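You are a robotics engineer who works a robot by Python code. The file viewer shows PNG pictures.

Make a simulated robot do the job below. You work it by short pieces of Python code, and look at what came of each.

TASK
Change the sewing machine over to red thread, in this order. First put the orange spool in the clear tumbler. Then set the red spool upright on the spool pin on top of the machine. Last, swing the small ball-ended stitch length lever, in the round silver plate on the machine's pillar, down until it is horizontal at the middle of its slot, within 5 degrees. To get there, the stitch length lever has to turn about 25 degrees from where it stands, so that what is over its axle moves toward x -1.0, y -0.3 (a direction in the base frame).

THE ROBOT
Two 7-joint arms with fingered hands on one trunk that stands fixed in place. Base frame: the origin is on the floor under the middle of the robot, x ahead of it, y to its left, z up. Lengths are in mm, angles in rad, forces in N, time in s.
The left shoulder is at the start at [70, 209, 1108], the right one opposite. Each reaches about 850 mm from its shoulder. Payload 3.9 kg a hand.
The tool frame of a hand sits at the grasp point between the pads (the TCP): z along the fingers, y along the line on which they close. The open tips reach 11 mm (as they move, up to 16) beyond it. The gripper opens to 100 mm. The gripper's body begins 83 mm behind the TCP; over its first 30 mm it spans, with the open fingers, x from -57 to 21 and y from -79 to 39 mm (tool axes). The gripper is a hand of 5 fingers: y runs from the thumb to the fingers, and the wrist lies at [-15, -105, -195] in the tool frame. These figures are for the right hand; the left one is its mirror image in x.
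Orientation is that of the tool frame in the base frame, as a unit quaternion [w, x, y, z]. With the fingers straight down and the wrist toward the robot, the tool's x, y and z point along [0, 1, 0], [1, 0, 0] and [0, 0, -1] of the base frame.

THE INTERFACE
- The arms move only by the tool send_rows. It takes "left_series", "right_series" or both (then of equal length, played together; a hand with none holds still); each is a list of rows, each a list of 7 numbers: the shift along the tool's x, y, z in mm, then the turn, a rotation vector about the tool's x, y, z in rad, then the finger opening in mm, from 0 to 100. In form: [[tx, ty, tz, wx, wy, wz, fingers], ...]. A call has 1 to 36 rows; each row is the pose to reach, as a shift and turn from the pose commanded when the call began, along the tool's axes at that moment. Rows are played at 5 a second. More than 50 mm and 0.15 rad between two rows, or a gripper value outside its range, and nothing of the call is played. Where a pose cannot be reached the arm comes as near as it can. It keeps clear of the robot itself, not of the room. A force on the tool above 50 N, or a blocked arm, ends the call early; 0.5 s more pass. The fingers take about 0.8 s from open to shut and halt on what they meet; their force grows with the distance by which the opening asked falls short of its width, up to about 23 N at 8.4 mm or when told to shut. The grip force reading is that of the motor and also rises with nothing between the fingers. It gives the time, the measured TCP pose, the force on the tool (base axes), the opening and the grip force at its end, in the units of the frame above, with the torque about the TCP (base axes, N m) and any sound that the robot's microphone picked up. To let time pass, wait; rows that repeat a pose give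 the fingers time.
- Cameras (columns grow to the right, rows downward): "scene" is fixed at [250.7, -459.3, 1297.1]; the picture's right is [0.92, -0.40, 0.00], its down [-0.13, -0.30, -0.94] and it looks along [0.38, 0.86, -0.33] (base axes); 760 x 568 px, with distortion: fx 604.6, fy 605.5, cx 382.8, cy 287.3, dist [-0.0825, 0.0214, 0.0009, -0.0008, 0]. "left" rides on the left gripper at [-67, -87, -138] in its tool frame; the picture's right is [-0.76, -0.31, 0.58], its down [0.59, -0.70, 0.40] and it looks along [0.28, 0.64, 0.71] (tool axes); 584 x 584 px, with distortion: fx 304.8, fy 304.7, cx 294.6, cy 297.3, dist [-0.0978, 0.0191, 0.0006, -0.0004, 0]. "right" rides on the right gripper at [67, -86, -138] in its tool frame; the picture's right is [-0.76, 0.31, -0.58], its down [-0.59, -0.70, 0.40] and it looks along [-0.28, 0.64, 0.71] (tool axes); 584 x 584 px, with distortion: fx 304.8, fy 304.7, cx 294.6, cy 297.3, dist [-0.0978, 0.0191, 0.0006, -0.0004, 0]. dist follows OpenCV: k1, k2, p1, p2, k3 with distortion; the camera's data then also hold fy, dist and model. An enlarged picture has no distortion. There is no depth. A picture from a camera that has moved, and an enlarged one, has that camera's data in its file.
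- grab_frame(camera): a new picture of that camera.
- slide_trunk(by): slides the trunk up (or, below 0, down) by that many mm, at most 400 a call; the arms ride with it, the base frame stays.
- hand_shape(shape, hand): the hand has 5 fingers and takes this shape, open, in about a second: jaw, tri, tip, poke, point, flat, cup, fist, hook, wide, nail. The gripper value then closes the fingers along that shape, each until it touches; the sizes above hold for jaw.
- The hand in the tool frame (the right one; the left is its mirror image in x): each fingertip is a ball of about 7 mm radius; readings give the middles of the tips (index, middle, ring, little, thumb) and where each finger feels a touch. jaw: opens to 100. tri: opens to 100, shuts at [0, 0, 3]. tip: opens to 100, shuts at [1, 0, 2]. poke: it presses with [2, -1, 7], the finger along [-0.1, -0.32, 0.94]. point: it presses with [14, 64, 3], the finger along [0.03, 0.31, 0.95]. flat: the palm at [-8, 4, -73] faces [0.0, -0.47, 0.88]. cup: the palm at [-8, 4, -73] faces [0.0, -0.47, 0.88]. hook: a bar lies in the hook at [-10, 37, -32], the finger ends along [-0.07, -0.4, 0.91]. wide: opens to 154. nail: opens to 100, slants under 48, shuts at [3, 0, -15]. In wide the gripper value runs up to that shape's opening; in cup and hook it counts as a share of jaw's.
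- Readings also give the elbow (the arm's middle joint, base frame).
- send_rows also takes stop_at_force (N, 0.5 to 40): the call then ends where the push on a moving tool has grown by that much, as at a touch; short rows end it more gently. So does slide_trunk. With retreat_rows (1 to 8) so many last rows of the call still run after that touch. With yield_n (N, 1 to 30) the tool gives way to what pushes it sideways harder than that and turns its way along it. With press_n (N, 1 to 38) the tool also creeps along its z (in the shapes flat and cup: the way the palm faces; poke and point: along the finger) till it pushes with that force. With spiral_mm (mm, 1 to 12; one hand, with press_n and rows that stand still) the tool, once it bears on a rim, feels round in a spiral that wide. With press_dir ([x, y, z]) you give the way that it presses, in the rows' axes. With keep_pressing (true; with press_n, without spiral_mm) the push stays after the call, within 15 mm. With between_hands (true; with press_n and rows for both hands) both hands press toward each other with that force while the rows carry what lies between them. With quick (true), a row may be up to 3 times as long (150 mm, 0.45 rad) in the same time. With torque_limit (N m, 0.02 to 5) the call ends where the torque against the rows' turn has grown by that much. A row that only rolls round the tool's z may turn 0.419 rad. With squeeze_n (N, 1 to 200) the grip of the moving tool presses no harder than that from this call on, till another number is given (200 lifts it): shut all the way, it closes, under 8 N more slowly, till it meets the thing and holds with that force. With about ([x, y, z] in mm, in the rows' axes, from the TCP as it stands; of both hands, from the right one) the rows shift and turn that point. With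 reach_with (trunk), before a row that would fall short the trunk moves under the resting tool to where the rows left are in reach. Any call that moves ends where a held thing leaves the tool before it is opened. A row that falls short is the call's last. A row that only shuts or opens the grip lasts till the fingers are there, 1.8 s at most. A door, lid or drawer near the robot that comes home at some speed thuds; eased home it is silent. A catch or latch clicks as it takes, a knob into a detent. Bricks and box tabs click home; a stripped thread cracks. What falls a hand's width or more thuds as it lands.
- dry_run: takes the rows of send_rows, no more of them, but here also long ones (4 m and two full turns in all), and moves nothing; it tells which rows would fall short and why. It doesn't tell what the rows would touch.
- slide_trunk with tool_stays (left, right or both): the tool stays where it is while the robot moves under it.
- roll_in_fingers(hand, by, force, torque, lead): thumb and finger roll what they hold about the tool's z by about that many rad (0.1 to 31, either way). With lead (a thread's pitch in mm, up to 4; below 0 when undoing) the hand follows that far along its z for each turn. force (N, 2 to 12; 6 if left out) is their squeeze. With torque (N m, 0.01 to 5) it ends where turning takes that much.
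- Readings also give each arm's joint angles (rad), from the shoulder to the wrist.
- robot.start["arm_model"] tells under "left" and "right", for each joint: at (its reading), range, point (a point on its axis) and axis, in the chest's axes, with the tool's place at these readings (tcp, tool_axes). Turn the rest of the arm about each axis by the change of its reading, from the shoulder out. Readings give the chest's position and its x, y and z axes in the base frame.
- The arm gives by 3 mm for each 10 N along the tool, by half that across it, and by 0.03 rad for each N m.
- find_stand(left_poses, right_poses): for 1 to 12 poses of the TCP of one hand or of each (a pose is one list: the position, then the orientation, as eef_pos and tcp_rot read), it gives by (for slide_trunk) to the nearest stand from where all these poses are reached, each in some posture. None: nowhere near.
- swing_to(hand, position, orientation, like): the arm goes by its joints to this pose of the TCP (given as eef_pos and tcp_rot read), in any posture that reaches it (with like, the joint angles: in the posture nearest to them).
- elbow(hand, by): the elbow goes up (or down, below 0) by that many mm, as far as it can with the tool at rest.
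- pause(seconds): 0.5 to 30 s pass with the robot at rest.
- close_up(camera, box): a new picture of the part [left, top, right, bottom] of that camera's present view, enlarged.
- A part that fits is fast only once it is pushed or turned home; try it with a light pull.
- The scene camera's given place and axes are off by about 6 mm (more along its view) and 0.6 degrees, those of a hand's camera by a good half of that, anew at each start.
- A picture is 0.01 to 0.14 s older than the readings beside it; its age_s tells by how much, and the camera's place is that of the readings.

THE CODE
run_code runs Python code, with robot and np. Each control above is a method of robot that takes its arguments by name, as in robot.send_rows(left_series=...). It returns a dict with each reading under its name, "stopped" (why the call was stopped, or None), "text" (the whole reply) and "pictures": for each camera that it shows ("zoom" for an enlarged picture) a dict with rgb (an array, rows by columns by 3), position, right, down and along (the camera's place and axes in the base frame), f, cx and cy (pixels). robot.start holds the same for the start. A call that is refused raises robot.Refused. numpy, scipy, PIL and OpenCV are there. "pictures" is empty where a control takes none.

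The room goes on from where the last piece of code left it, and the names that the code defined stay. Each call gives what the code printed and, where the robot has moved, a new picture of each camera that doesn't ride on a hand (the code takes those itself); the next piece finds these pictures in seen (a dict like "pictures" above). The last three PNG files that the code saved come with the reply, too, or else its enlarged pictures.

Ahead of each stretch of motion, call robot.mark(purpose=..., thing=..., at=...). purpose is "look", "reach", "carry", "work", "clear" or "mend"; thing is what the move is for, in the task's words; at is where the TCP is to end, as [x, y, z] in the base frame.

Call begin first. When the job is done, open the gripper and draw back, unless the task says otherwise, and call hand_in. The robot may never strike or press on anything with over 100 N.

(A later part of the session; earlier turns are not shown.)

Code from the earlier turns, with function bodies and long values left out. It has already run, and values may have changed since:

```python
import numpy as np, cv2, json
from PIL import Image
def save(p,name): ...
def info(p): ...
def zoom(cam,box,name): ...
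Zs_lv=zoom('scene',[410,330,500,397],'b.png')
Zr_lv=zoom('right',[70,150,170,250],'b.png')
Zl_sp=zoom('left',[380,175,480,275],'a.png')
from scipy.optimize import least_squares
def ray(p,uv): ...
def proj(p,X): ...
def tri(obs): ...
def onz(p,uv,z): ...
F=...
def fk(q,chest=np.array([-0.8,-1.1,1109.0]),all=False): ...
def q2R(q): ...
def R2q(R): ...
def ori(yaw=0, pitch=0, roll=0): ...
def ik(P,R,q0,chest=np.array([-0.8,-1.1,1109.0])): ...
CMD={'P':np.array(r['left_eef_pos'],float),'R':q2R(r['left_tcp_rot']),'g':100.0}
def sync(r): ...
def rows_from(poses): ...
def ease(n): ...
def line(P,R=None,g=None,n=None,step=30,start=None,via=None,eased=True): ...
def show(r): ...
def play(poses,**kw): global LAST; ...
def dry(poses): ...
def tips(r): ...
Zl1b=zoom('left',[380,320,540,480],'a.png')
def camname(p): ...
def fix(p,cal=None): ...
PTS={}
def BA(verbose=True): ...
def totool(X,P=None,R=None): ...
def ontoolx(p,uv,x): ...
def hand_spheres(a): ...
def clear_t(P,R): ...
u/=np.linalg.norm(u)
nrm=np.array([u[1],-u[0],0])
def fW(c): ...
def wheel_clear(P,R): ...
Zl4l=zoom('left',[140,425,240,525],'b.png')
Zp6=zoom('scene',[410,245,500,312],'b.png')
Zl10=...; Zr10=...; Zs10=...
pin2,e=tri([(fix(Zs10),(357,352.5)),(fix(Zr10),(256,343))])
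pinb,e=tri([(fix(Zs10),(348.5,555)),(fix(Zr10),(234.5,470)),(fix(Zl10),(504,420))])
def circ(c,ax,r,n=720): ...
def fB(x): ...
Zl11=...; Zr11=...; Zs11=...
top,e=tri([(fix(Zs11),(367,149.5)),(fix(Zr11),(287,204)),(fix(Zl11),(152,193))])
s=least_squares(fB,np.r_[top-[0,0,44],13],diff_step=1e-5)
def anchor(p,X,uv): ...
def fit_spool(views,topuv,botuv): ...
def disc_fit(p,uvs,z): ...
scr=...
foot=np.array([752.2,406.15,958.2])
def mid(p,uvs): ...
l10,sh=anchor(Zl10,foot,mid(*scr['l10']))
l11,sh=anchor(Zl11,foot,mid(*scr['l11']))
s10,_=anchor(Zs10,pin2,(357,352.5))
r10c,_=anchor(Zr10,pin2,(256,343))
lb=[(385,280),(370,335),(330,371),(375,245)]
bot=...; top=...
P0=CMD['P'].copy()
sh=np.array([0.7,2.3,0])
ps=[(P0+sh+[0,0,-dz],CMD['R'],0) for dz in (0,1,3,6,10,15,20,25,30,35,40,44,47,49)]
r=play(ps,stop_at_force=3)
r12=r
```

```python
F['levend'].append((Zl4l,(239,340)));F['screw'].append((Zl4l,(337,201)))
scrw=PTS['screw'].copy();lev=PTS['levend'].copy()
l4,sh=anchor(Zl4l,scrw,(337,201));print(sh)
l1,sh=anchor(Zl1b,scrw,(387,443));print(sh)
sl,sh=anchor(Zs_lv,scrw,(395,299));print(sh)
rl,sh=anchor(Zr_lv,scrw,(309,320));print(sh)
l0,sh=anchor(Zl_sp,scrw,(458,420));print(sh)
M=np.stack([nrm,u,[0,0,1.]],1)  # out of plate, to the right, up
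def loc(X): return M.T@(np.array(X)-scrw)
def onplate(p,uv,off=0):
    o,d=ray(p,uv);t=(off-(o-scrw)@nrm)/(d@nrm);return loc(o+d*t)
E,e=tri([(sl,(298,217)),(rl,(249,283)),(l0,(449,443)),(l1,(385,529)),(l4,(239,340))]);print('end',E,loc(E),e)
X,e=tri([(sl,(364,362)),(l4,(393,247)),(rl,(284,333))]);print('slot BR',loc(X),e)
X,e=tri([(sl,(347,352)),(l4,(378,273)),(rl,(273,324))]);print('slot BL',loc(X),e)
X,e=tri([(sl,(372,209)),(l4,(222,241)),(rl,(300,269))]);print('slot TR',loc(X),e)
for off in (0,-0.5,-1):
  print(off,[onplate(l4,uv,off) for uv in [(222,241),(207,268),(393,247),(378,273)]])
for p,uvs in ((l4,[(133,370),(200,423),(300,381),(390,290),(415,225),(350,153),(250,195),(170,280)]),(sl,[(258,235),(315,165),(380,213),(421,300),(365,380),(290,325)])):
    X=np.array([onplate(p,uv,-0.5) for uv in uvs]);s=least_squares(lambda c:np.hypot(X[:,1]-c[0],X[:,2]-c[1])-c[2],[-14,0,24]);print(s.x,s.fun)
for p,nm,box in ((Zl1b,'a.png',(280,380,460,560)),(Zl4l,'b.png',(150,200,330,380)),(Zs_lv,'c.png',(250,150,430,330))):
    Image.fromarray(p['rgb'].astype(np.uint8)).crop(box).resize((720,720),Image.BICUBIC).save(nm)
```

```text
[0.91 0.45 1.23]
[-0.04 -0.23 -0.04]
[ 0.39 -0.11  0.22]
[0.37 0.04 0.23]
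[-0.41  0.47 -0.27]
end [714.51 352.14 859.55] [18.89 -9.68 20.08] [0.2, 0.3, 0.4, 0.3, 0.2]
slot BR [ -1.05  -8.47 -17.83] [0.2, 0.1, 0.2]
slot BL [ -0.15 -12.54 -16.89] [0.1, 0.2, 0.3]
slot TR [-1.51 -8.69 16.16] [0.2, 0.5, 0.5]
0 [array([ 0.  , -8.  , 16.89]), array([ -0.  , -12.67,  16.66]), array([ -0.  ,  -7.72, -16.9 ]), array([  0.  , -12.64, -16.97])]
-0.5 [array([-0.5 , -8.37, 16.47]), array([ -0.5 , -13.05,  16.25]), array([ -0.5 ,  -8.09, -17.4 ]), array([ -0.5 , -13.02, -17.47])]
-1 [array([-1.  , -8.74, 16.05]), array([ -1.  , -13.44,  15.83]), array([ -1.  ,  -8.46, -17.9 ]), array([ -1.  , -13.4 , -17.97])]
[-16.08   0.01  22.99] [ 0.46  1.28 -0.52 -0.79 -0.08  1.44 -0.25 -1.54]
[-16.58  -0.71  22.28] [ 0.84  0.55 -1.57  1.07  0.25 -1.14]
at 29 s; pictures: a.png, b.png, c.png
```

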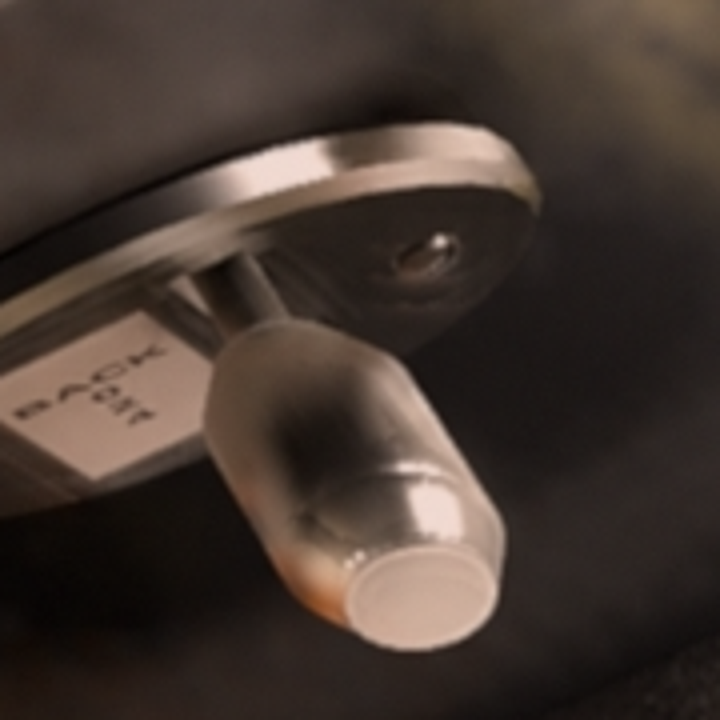

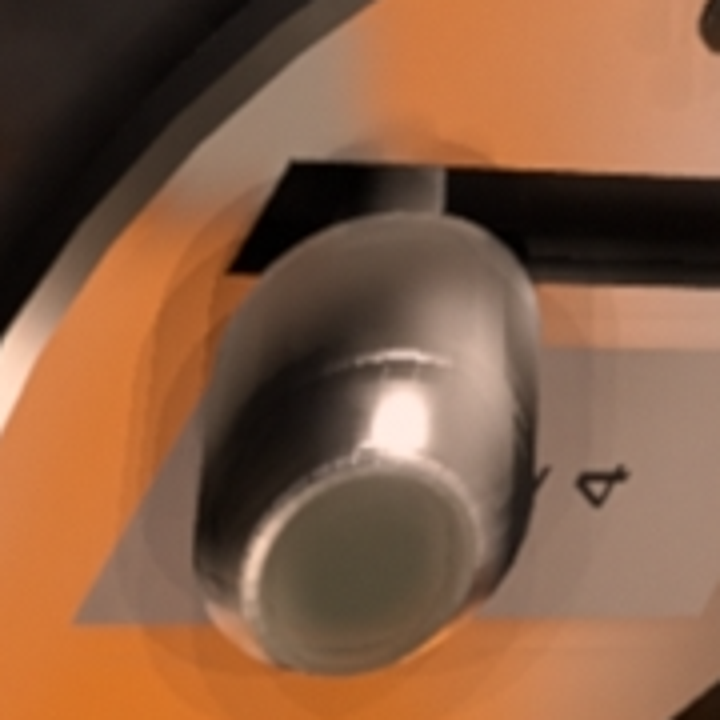

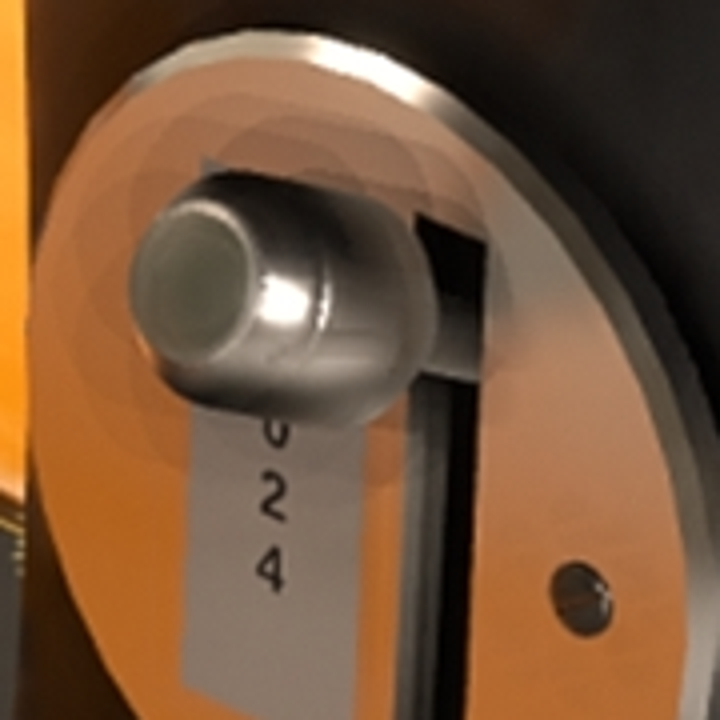

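```python
def W(o,rr,up): return scrw+M@np.array([o,rr,up],float)
P0=CMD['P'].copy()
for yaw,pitch in ((16,55),(16,65),(5,55),(16,45)):
    Rl=ori(yaw,pitch)
    a=[(P0,CMD['R'],44),(P0+[0,0,12],CMD['R'],48),(P0+[-2,0,27],CMD['R'],48)]
    b=line(W(85,-12,70),Rl,48,start=a[-1],via=[P0+[-25,-5,65],W(110,-30,190)],step=22)
    c=[(W(15,-10,32),Rl,48),(W(16,-10,12),Rl,48)]
    print(yaw,pitch,len(b));dry(a+b+c)
    q=np.array(r12['left_joint angles'])
    for p,R,g in b+c: q,e=ik(p,R,q)
    print(q,e,fk(q,all=True)[2][[3,5,6]])
print(np.array([p for p,R,g in b]))
```

```text
16 55 10
every row is in reach
left fingertips at the last pose, as now bent (base frame): [[730.0, 347.0, 861.0], [726.0, 364.0, 862.0], [657.0, 359.0, 865.0], [650.0, 367.0, 872.0], [710.0, 350.0, 834.0]]
[ 1.87  0.59  0.41  1.52 -2.81 -1.38  2.95] 37.68337996782588 [[ 312.28  358.21 1155.62]
 [ 511.92  273.57  896.13]
 [ 563.08  293.66  895.28]]
16 65 11
every row is in reach
left fingertips at the last pose, as now bent (base frame): [[728.0, 346.0, 863.0], [724.0, 364.0, 864.0], [656.0, 359.0, 855.0], [647.0, 366.0, 861.0], [712.0, 351.0, 833.0]]
[ 1.75  0.6   0.53  1.46 -2.81 -1.57  2.95] 61.63366344047096 [[ 316.28  357.61 1128.8 ]
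 [ 515.13  256.44  874.66]
 [ 565.11  278.46  880.84]]
5 55 10
every row is in reach
left fingertips at the last pose, as now bent (base frame): [[729.0, 344.0, 861.0], [728.0, 362.0, 862.0], [660.0, 371.0, 865.0], [654.0, 379.0, 872.0], [709.0, 352.0, 834.0]]
[ 0.6   0.99  2.23  1.46 -1.15  0.61 -1.13] 0.0038588546349485513 [[184.44 436.26 973.42]
 [496.67 349.02 877.16]
 [551.39 353.79 879.09]]
16 45 10
every row is in reach
left fingertips at the last pose, as now bent (base frame): [[732.0, 347.0, 859.0], [728.0, 365.0, 860.0], [661.0, 360.0, 875.0], [655.0, 368.0, 882.0], [707.0, 350.0, 836.0]]
[ 1.99  0.54  0.27  1.55 -2.81 -1.14  2.95] 18.516435829106474 [[ 310.01  349.55 1185.19]
 [ 514.34  291.43  922.08]
 [ 565.66  309.12  913.42]]
[[ 742.71  404.33 1026.4 ]
 [ 727.19  397.9  1033.17]
 [ 706.34  387.74 1033.29]
 [ 684.22  375.46 1025.16]
 [ 664.89  362.94 1008.79]
 [ 651.81  352.19  986.17]
 [ 646.02  344.48  961.38]
 [ 645.69  339.75  938.59]
 [ 647.96  337.23  920.66]
 [ 650.34  336.11  909.46]]
at 29 s; pictures: scene
```

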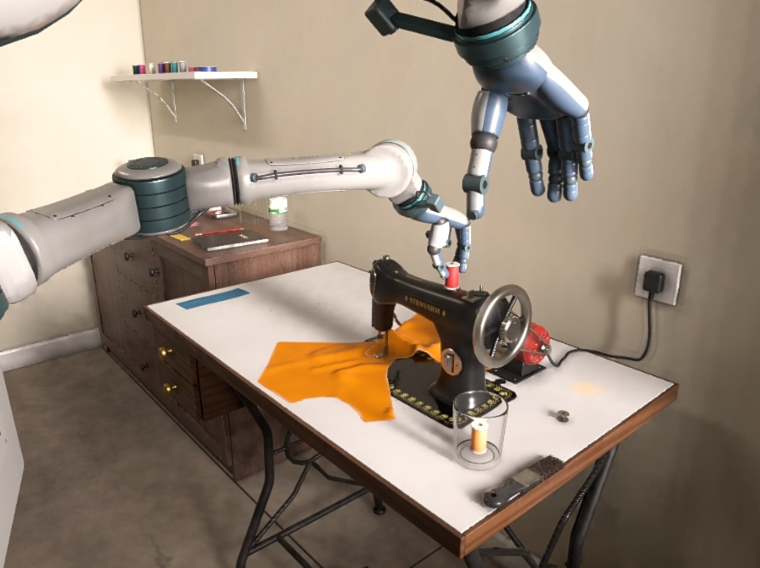

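```python
tip_t=np.array([-14,64,3.])
for yaw,pitch in ((16,20),(16,28),(5,20),(5,28),(0,28)):
    Rl=ori(yaw,pitch);o=Rl@tip_t
    a=[(P0,CMD['R'],44),(P0+[0,0,12],CMD['R'],48),(P0+[-2,0,27],CMD['R'],48)]
    b=line(W(45,-10,60)-o,Rl,48,start=a[-1],via=[P0+[-35,-5,60],W(125,-30,190)],step=22)
    c=[(W(15,-10,32)-o,Rl,48),(W(16,-10,12)-o,Rl,48)]
    print(yaw,pitch,len(b),robot.dry_run(left_series=rows_from(a+b+c))['text'].split('\n')[0])
    q=np.array(r12['left_joint angles'])
    for i,(p,R,g) in enumerate(b+c):
        q,e=ik(p,R,q)
        if i in (len(b)-1,len(b)+1): print('  ',q,round(e,1),fk(q,all=True)[2][3])
print(np.array([p for p,R,g in b]))
```

```text
16 20 12 every row is in reach
   [ 1.72  1.27  1.18  1.89 -2.37 -1.02  1.69] 0.0 [ 180.75  474.95 1113.9 ]
   [ 1.62  1.16  1.16  1.72 -2.49 -0.9   1.76] 0.0 [ 210.38  460.55 1103.34]
16 28 12 every row is in reach
   [ 1.64  1.28  1.17  1.92 -2.67 -1.01  1.91] 0.0 [ 177.5   476.3  1104.75]
   [ 1.54  1.16  1.15  1.73 -2.8  -0.92  2.01] 0.0 [ 208.64  461.03 1092.5 ]
5 20 12 every row is in reach
   [ 1.7   1.35  1.2   1.85 -2.33 -0.72  1.33] 0.0 [ 159.18  483.01 1109.65]
   [ 1.58  1.23  1.2   1.67 -2.48 -0.6   1.43] 0.0 [ 191.5   470.08 1099.41]
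5 28 12 every row is in reach
   [ 1.6   1.38  1.21  1.88 -2.74 -0.66  1.65] 0.0 [ 152.8   484.9  1101.38]
   [ 0.89  1.24  1.93  1.69 -2.81 -0.6   1.49] 0.0 [ 168.12  471.53 1041.88]
0 28 12 every row is in reach
   [ 1.58  1.4   1.24  1.84 -2.73 -0.51  1.5 ] 0.0 [ 146.07  486.82 1100.31]
   [ 1.02  1.27  1.78  1.64 -2.81 -0.44  1.42] 0.0 [ 168.09  474.55 1055.11]
[[ 741.96  404.75 1024.39]
 [ 727.46  399.91 1029.88]
 [ 708.2   392.19 1031.15]
 [ 686.53  382.67 1026.07]
 [ 665.39  372.92 1013.48]
 [ 647.92  364.73  993.75]
 [ 636.13  359.31  969.36]
 [ 629.96  356.73  943.7 ]
 [ 627.95  356.25  919.53]
 [ 628.43  357.01  898.7 ]
 [ 629.96  358.21  882.51]
 [ 631.41  359.23  872.07]]
at 29 s; pictures: scene
```

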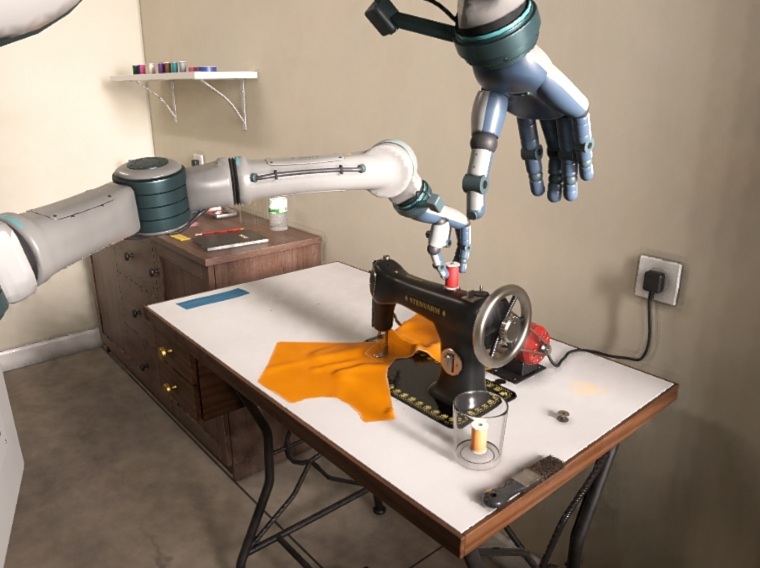

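```python
Rl=ori(16,20);o=Rl@tip_t
robot.mark(purpose='clear',thing='red spool',at=(P0+[-2,0,28]).tolist())
a=[(P0+[0,0,-0.7],CMD['R'],30),(P0+[0,0,-0.7],CMD['R'],44),(P0+[0,0,12],CMD['R'],48),(P0+[-2,0,28],CMD['R'],48)]
b=line(W(50,-10,65)-o,Rl,48,start=a[-1],via=[P0+[-35,-5,62],W(130,-30,190)],step=22)
robot.mark(purpose='clear',thing='red spool',at=b[-1][0].tolist())
r=play(a+b)
robot.mark(purpose='reach',thing='stitch length lever',at=(W(15,-10,40)-o).tolist())
r=robot.hand_shape(shape='point',hand='left');show(r);r13=r;CMD['g']=r['left_opening']
Zs13=zoom('scene',[340,250,520,400],'a.png')
Zr13=zoom('right',[30,110,190,270],'b.png')
L13=robot.grab_frame(camera='left')['pictures']['left'];save(L13,'c.png')
print([loc(t) for t in tips(r)])
```

```text
t 33.6 stopped None
 pos [621.1, 339.5, 884.4] rot [0.105, 0.593, 0.786, 0.138] F [0.4, 0.2, -0.2] T [-0.01, -0.02, -0.02]
 open 49.6 grip 0.0 tips [[-8.9, 30.6, 4.2], [9.0, 31.0, 3.9], [24.1, -17.3, -40.9], [32.9, -14.1, -50.2], [0.3, -32.4, 2.5]]
 q [1.733, 1.285, 1.169, 1.922, -2.36, -1.035, 1.695] elbow [178.9, 478.2, 1113.1] chest [0.5, -0.0, 1109.6]
  left joints allow a turn about the tool's z of [0.524, -1.047]
t 35.2 stopped None
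 pos [620.8, 339.5, 884.8] rot [0.105, 0.593, 0.786, 0.138] F [-0.5, 0.7, -1.3] T [-0.02, -0.02, 0.03]
 open 0.0 grip 0.1 tips [[-14.2, 65.2, -5.0], [9.1, -17.1, -37.4], [23.4, -21.0, -47.0], [35.8, -17.1, -44.4], [-18.1, 32.4, -24.4]]
 q [1.733, 1.286, 1.169, 1.923, -2.358, -1.037, 1.693] elbow [178.9, 478.2, 1113.1] chest [0.4, -0.1, 1109.6]
[array([52.91, -9.14, 72.33]), array([141.28, -32.62,  74.63]), array([148.19, -46.95,  82.3 ]), array([143.61, -59.34,  81.17]), array([90.37, -5.32, 79.36])]
at 35 s; pictures: scene, a.png, b.png, c.png
```

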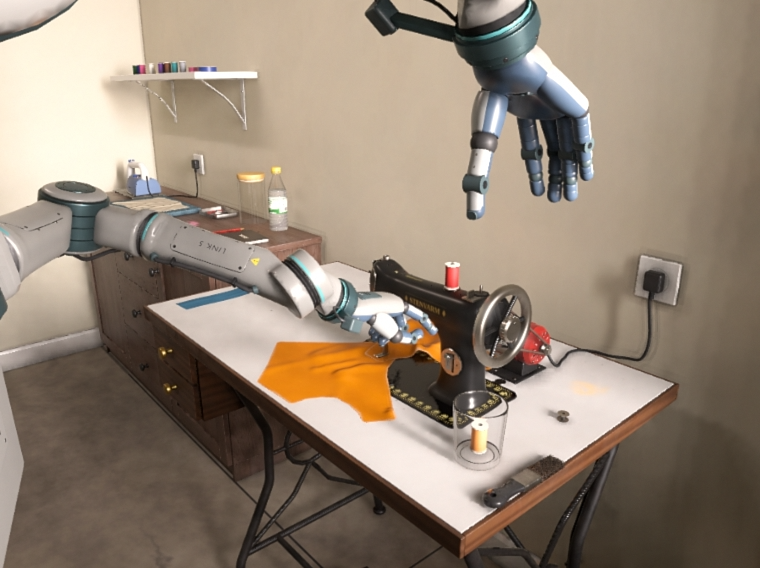

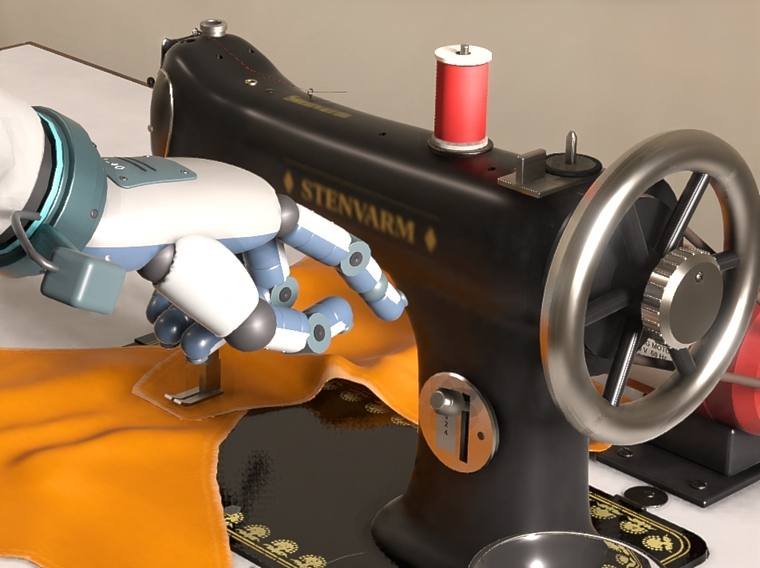

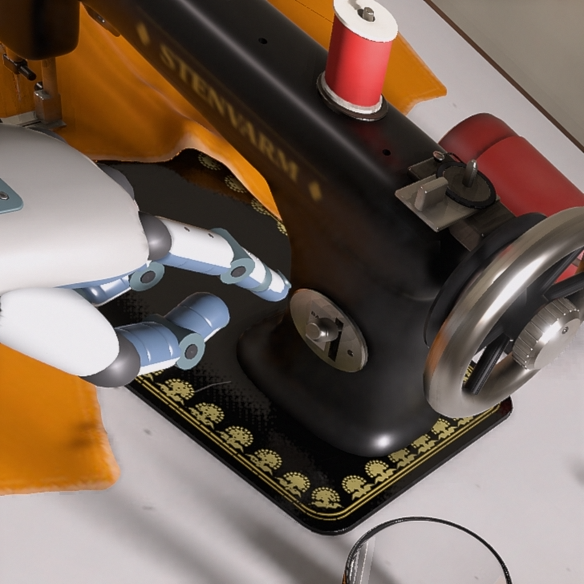

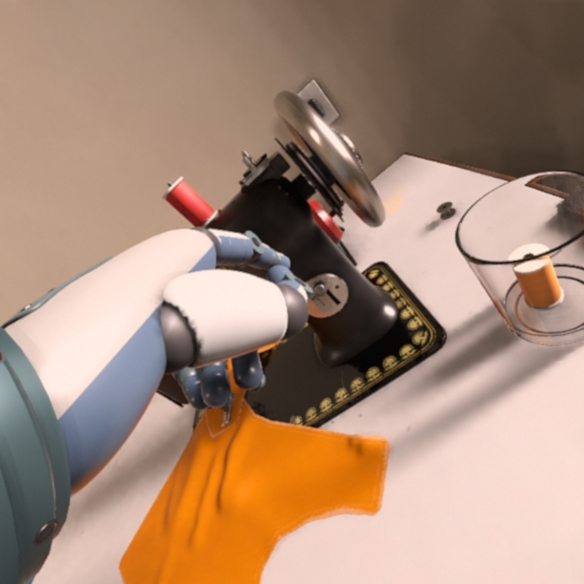

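```python
X,e=tri([(fix(Zs13),(391,305)),(fix(Zr13),(276,287))]);print(loc(X),e, 'tool(cmd)',CMD['R'].T@(X-CMD['P']))
tip_c=np.array([-14.2,64.8,-4.5]);o=Rl@tip_c
print(loc(CMD['P']+o))
tg=W(15,-10,39)-o
robot.mark(purpose='reach',thing='stitch length lever',at=tg.tolist())
r=play(line(tg,Rl,0,via=[W(17,-10,62)-o],n=6));r14=r
print([loc(t) for t in tips(r)])
Zs14=zoom('scene',[405,322,500,393],'a.png')
Zr14=zoom('right',[70,150,170,250],'b.png')
Zl14=zoom('left',[240,230,350,340],'c.png')
```

```text
[52.03 -6.92 75.11] [0.4, 0.4] tool(cmd) [-17.09  65.55  -7.19]
[51.81 -9.8  72.32]
t 36.8 stopped None
 pos [657.3, 349.7, 851.0] rot [0.105, 0.593, 0.786, 0.138] F [0.3, 0.0, 0.2] T [0.0, 0.02, -0.01]
 open 0.0 grip 0.1 tips [[-13.4, 63.2, -2.9], [9.7, -19.2, -44.5], [23.1, -21.9, -50.9], [33.7, -19.6, -54.9], [-17.9, 29.3, -25.3]]
 q [1.66, 1.171, 1.162, 1.735, -2.423, -0.916, 1.705] elbow [208.6, 462.7, 1107.0] chest [0.5, 0.7, 1106.8]
  left joints allow a turn about the tool's z of [0.524, -1.222]
[array([16.17, -9.65, 35.87]), array([107.78, -32.96,  46.79]), array([112.47, -46.38,  51.86]), array([111.66, -56.98,  56.39]), array([55.69, -5.25, 45.35])]
at 37 s; pictures: scene, a.png, b.png, c.png
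```

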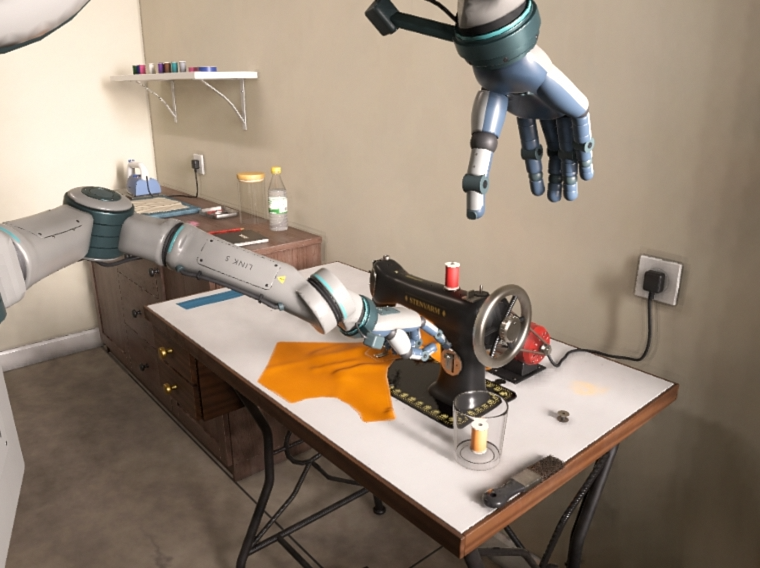

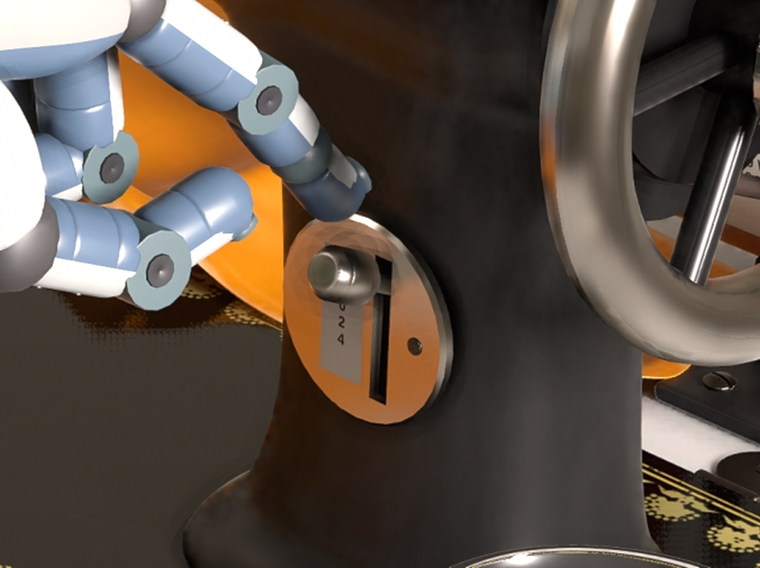

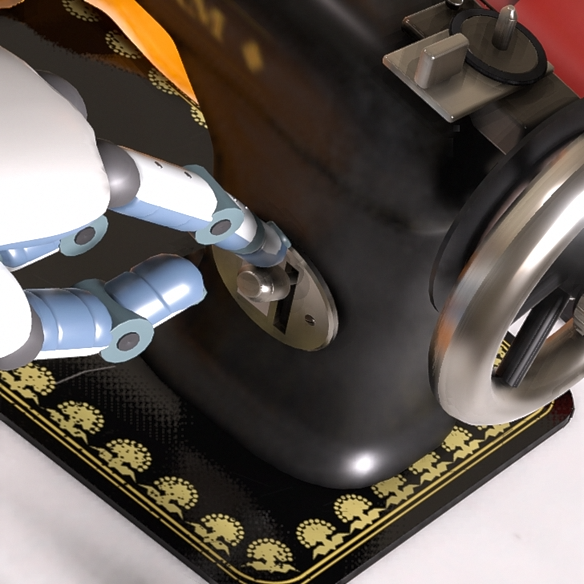

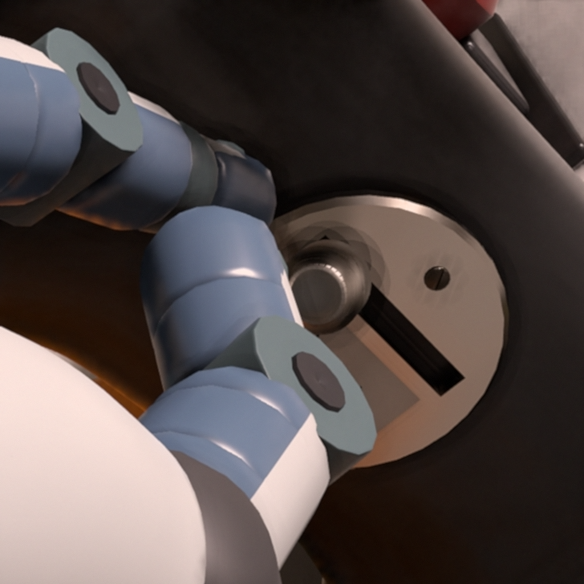

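```python
s14,sh=anchor(Zs14,scrw,(415,346));print(sh)
r14c,sh=anchor(Zr14,scrw,(309,320));print(sh)
l14,sh=anchor(Zl14,scrw,(437,278));print(sh)
X,e=tri([(s14,(334,188)),(r14c,(266,247)),(l14,(236,196))]);print('tip',loc(X),e)
X,e=tri([(s14,(334,188)),(l14,(236,196))]);print('tip',loc(X),e)
X,e=tri([(s14,(269,100)),(r14c,(221,227)),(l14,(98,87))]);print('PIP axle end',loc(X),e)
X,e=tri([(s14,(322,270)),(r14c,(249,283)),(l14,(319,291))]);print('knob end',loc(X),e)
for p,nm,box in ((Zs14,'a.png',(250,130,430,310)),(Zr14,'b.png',(200,190,330,320)),(Zl14,'c.png',(170,120,390,340))):
    Image.fromarray(p['rgb'].astype(np.uint8)).crop(box).resize((720,720),Image.BICUBIC).save(nm)
```

```text
[ 0.21 -0.01  0.21]
[ 0.19 -0.21 -0.03]
[ 0.77 -0.99  0.39]
tip [16.81 -8.45 37.97] [0.9, 0.7, 0.8]
tip [18.33 -7.95 38.51] [0.7, 0.7]
PIP axle end [42.93 -3.21 67.58] [0.2, 0.2, 0.0]
knob end [19.09 -9.21 20.17] [0.4, 0.4, 0.5]
at 37 s; pictures: a.png, b.png, c.png
```

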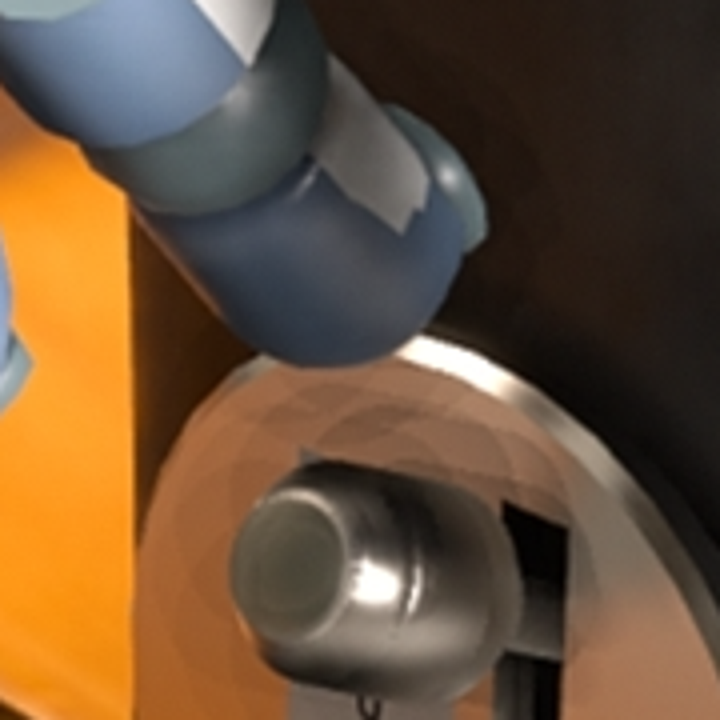

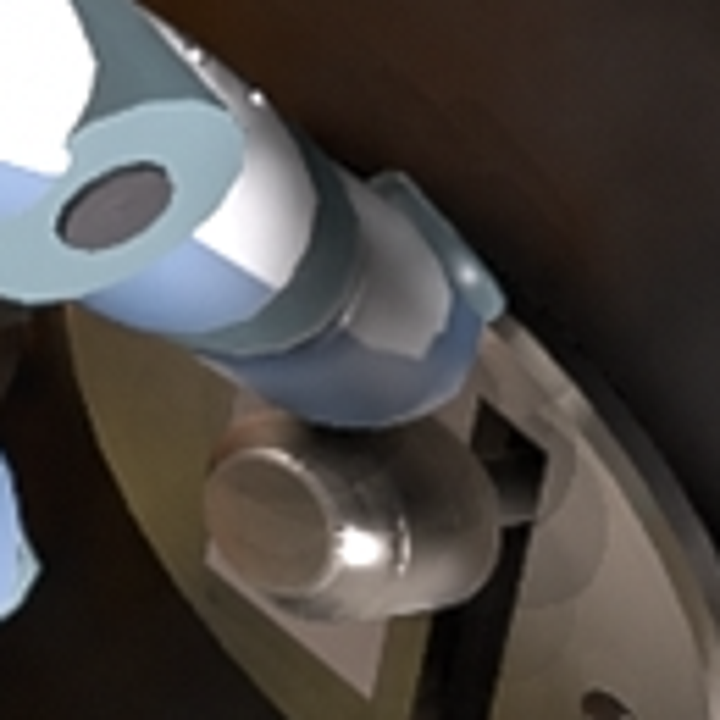

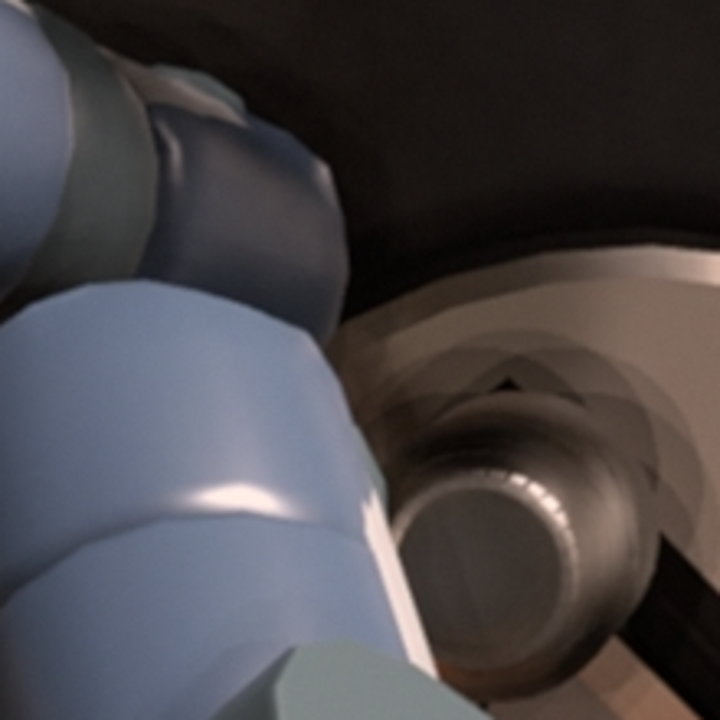

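```python
Pb=CMD['P'].copy();tip0=np.array([16.3,-9,37.5])
def at_tip(t): return Pb+M@(np.array(t,float)-tip0)
path=[(15,-9.5,34.5),(14.2,-9.7,31.5),(14.3,-9.7,28.5),(14.7,-9.7,25.5),(15.2,-9.7,22.5),(15.6,-9.7,19.5),(15.9,-9.7,17),(16,-9.7,15.5)]
robot.mark(purpose='work',thing='stitch length lever',at=at_tip(path[-1]).tolist())
r=play([(at_tip(t),Rl,0) for t in path],stop_at_force=12);r15=r
print([loc(t) for t in tips(r)])
Zs15=zoom('scene',[405,322,500,393],'a.png')
Zr15=zoom('right',[70,150,170,250],'b.png')
Zl15=zoom('left',[240,230,350,340],'c.png')
```

```text
t 38.9 stopped None
 pos [656.6, 350.8, 829.6] rot [0.105, 0.593, 0.786, 0.138] F [-0.6, 0.2, 1.6] T [-0.02, -0.06, 0.02]
 open 93.2 grip 0.1 tips [[-14.4, 62.8, -4.3], [9.7, -19.2, -44.5], [23.1, -21.9, -50.9], [33.7, -19.6, -54.9], [-17.9, 29.3, -25.3]]
 q [1.62, 1.152, 1.148, 1.709, -2.494, -0.887, 1.761] elbow [211.9, 461.2, 1099.8] chest [0.4, 0.7, 1106.8]
  left_touch [[-13.8, 59.4, 1.3], None, None, None, None]
  left joints allow a turn about the tool's z of [0.524, -1.222]
[array([17.4 , -9.91, 15.65]), array([108.15, -34.21,  25.39]), array([112.84, -47.63,  30.46]), array([112.03, -58.23,  34.99]), array([56.06, -6.5 , 23.95])]
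at 39 s; pictures: scene, a.png, b.png, c.png
```

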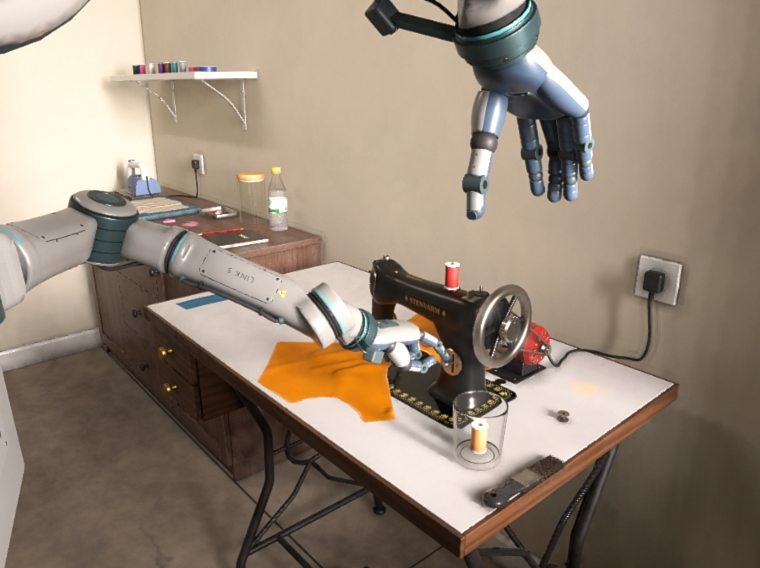

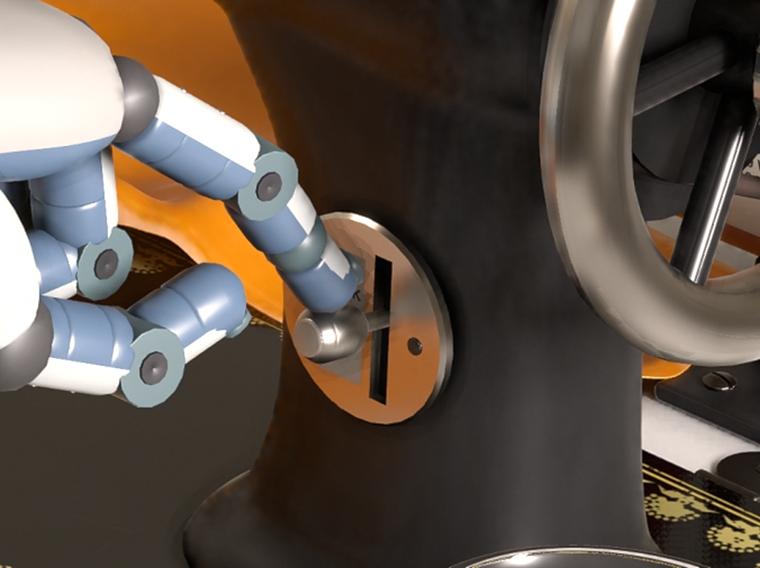

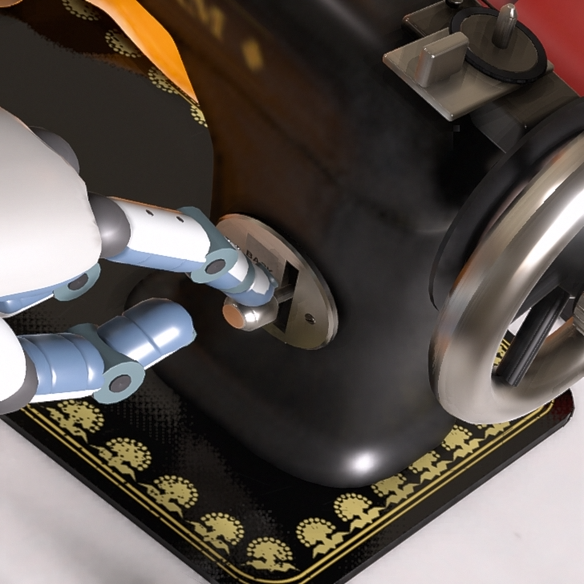

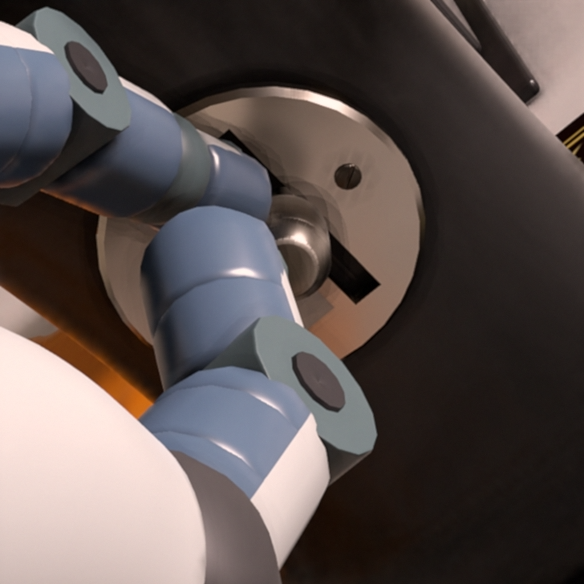

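```python
s15,sh=anchor(Zs15,scrw,(415,346));r15c,sh=anchor(Zr15,scrw,(309,320));l15,sh=anchor(Zl15,scrw,(348,177))
X,e=tri([(s15,(307,337)),(r15c,(233,316)),(l15,(293,267))]);k1=loc(X);print('knob end',k1,e)
def onlev(p,uv,rr=-9.9):
    o_,d=ray(p,uv);t=(rr-(o_-scrw)@u)/(d@u);return loc(o_+d*t)
print(onlev(s15,(307,337)),onlev(r15c,(233,316)),onlev(s14,(322,270)),onlev(r14c,(249,283)))
print('angle',np.degrees(np.arcsin((k1[2]+0.2)/48)))
for p,nm,box in ((Zs15,'a.png',(270,240,450,420)),(Zr15,'b.png',(205,235,335,365))):
    Image.fromarray(p['rgb'].astype(np.uint8)).crop(box).resize((720,720),Image.BICUBIC).save(nm)
```

```text
knob end [23.06 -9.14  5.64] [0.3, 0.5, 0.7]
[22.7  -9.9   5.41] [22.35 -9.9   5.14] [18.96 -9.9  19.85] [18.1  -9.9  19.42]
angle 6.984002559843919
at 39 s; pictures: a.png, b.png
```

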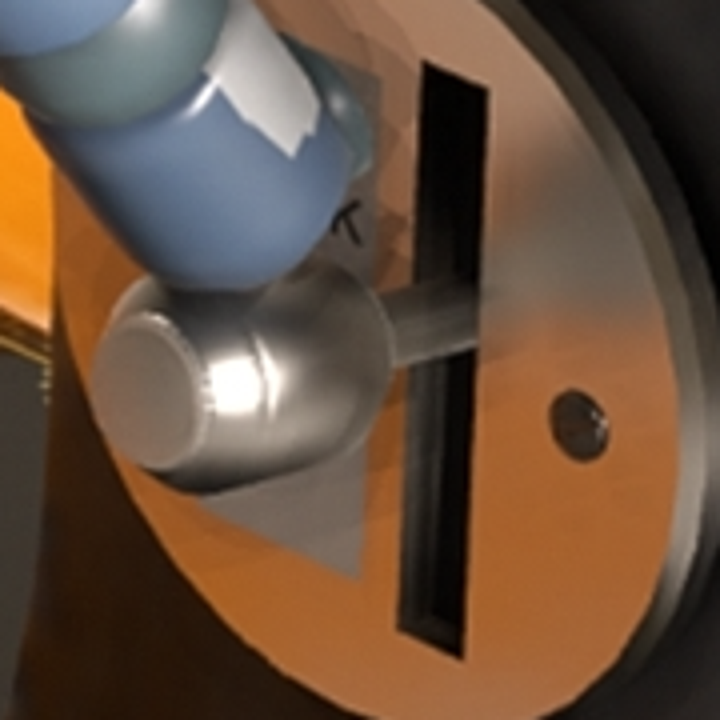

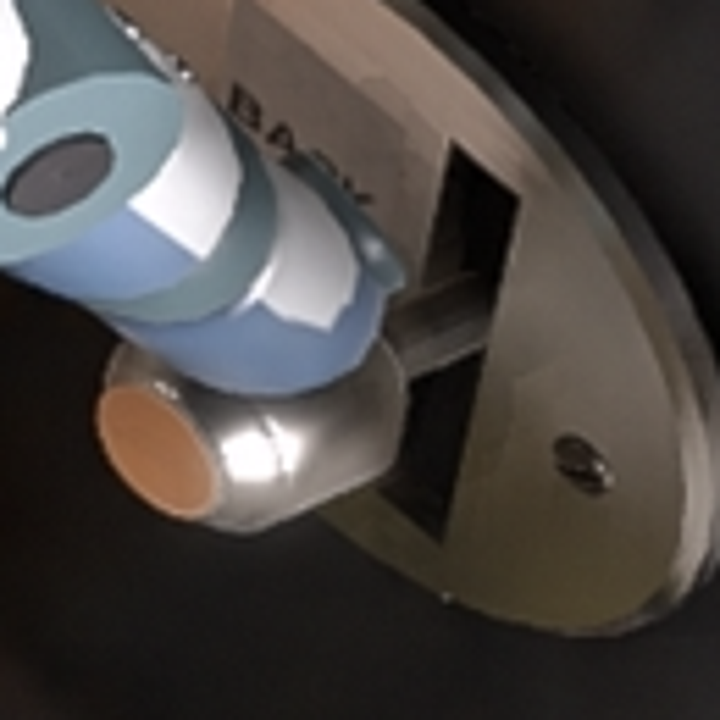

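```python
path=[(15.8,-9.7,13.8),(15.7,-9.7,12.0),(15.7,-9.7,10.6)]
robot.mark(purpose='work',thing='stitch length lever',at=at_tip(path[-1]).tolist())
r=play([(at_tip(t),Rl,0) for t in path],stop_at_force=12);r16=r
Zs16=zoom('scene',[405,322,500,393],'a.png')
Zr16=zoom('right',[70,150,170,250],'b.png')
Zl16=zoom('left',[240,220,350,330],'c.png')
def knobproj(p):
    return {a:proj(p,W(-24.6+48*np.cos(np.radians(a)),-9.6,-0.2+48*np.sin(np.radians(a)))).round(1).tolist() for a in (25,7,5,2,0,-2,-5)}
print(knobproj(s15));print(knobproj(r15c))
```

```text
t 40.1 stopped None
 pos [658.1, 351.2, 824.5] rot [0.106, 0.593, 0.786, 0.139] F [0.7, -0.1, 1.2] T [0.01, -0.02, 0.02]
 open 93.2 grip 0.2 tips [[-14.1, 60.1, -3.0], [9.7, -19.2, -44.5], [23.1, -21.9, -50.9], [33.7, -19.6, -54.9], [-17.9, 29.3, -25.3]]
 q [1.611, 1.147, 1.147, 1.702, -2.506, -0.881, 1.772] elbow [214.8, 457.1, 1098.9] chest [0.3, 0.6, 1106.8]
  left_touch [[-13.9, 57.9, 3.1], None, None, None, None]
  left joints allow a turn about the tool's z of [0.524, -1.222]
{25: [323.0, 269.2], 7: [306.7, 336.7], 5: [305.8, 344.1], 2: [304.9, 355.0], 0: [304.5, 362.2], -2: [304.3, 369.3], -5: [304.4, 379.8]}
{25: [248.1, 283.2], 7: [232.3, 316.4], 5: [231.2, 319.8], 2: [229.9, 324.8], 0: [229.3, 328.0], -2: [228.7, 331.1], -5: [228.2, 335.6]}
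at 40 s; pictures: scene, a.png, b.png, c.png
```

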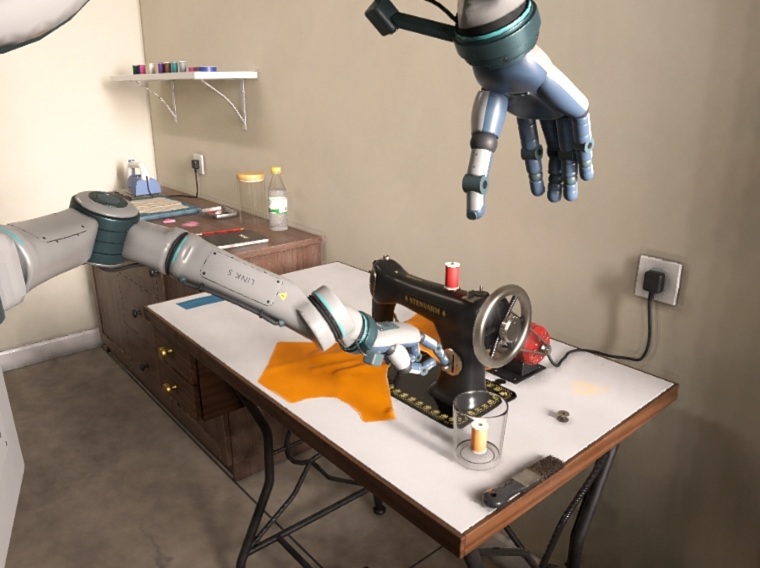

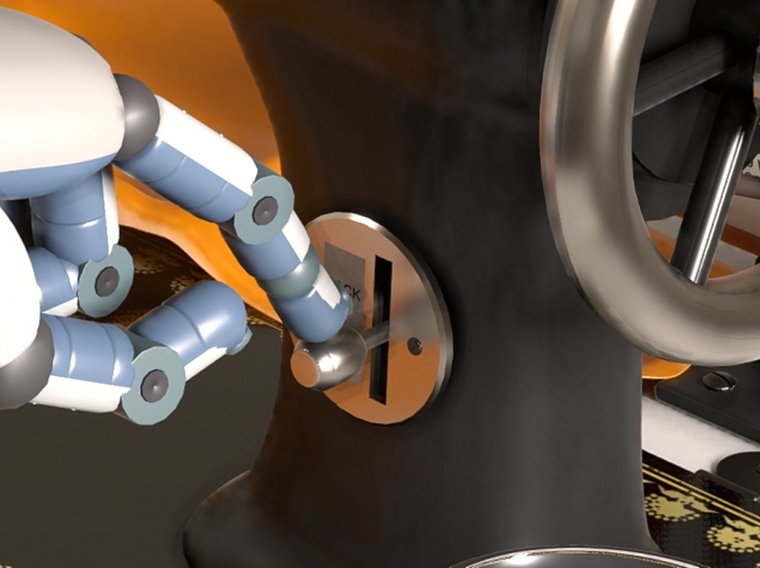

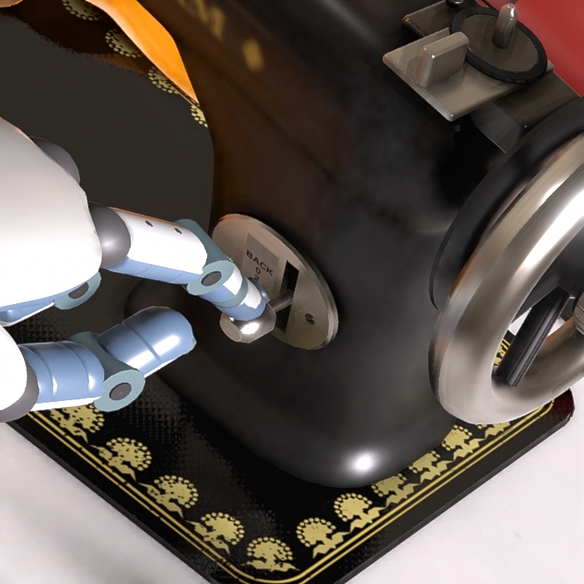

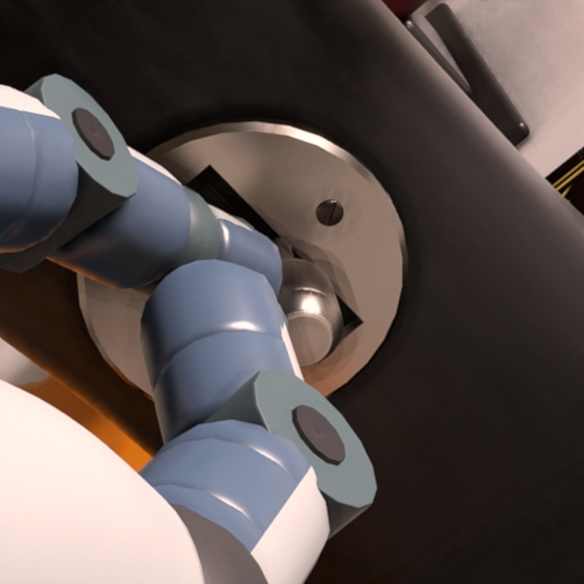

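```python
Zs16b=zoom('scene',[435,345,467,377],'a.png')
Zr16b=zoom('right',[100,185,132,217],'b.png')
print(info(Zs16b),info(Zr16b))
s16,_=anchor(Zs16,scrw,(415,346));r16c,_=anchor(Zr16,scrw,(309,320));l16,_=anchor(Zl16,scrw,(330,212))
X,e=tri([(s16,(304,369)),(r16c,(229,330)),(l16,(304,338))]);print('knob end',loc(X),e)
print('slot right edge',onplate(s16,(391,262)),onplate(s16,(386,404)),onplate(l16,(210,165)),onplate(l16,(363,322)))
```

```text
{'position': array([ 250.7, -459.3, 1297.1]), 'right': array([ 0.92, -0.4 ,  0.  ]), 'down': array([-0.13, -0.3 , -0.94]), 'along': array([ 0.38,  0.86, -0.33]), 'f': 9098.7, 'cx': -649.6, 'cy': -825.9, 'age_s': 0.066, 'rgb': (568, 760, 3)} {'position': array([ 470.6,   28.8, 1331.5]), 'right': array([ 0.57, -0.58,  0.58]), 'down': array([-0.42, -0.81, -0.4 ]), 'along': array([ 0.7 , -0.01, -0.71]), 'f': 4152.6, 'cx': 2835.8, 'cy': 1667.2, 'age_s': 0.026, 'rgb': (584, 584, 3)}
knob end [23.39 -9.44 -1.6 ] [0.2, 0.3, 0.4]
slot right edge [-0.   -8.02 16.72] [ -0.    -7.65 -16.75] [-0.   -7.76 16.79] [ -0.    -7.73 -16.99]
at 40 s; pictures: a.png, b.png
```

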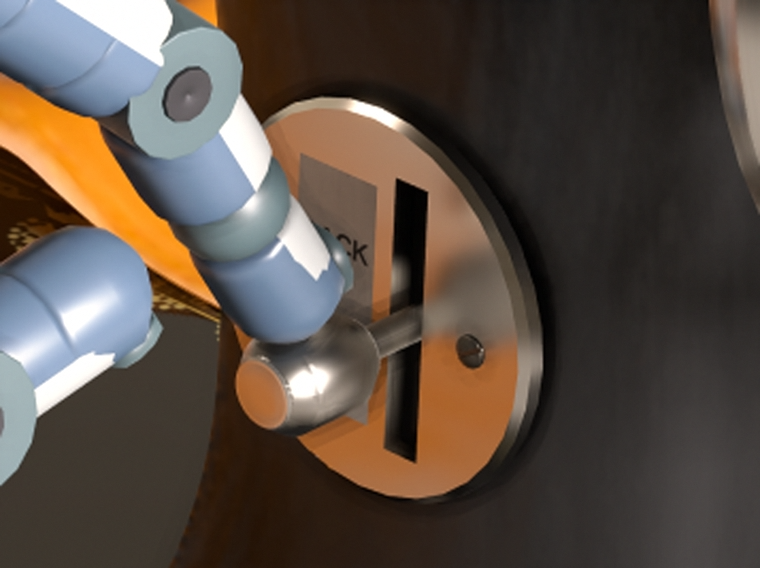

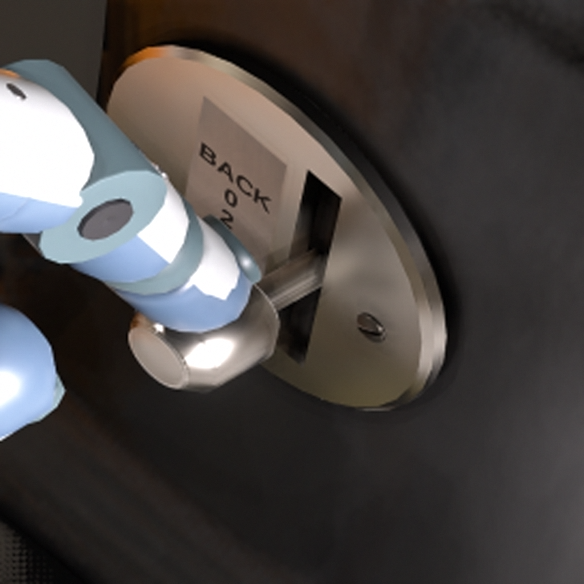

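```python
a=[(at_tip((15.7,-9.7,16)),Rl,0),(at_tip((17,-9.7,27)),Rl,0)]
b=line(at_tip((115,-25,135)),Rl,100,start=a[-1],via=[at_tip((25,-10,70))],n=7)
d=dry(a+b)
robot.mark(purpose='clear',thing='stitch length lever',at=b[-1][0].tolist())
r=play(a+b);r17=r
Zs17=zoom('scene',[405,322,500,393],'a.png')
Zs17b=zoom('scene',[350,240,610,520],'b.png')
Zs17c=zoom('scene',[410,245,500,312],'c.png')
```

```text
every row is in reach
left fingertips at the last pose, as now bent (base frame): [[615.0, 340.0, 972.0], [523.0, 339.0, 985.0], [515.0, 350.0, 989.0], [512.0, 361.0, 994.0], [582.0, 326.0, 983.0]]
t 42.4 stopped None
 pos [559.1, 338.2, 950.1] rot [0.106, 0.593, 0.786, 0.139] F [0.0, -0.2, 0.6] T [0.0, 0.0, 0.0]
 open 93.2 grip 0.1 tips [[-13.8, 62.0, -3.1], [9.7, -19.2, -44.5], [23.1, -21.9, -50.9], [33.7, -19.6, -54.9], [-17.9, 29.3, -25.3]]
 q [1.89, 1.515, 1.213, 2.197, -2.161, -1.222, 1.58] elbow [116.4, 494.8, 1111.6] chest [0.3, 0.7, 1106.8]
  left joints allow a turn about the tool's z of [5.061, -1.047]
at 42 s; pictures: scene, a.png, b.png, c.png
```

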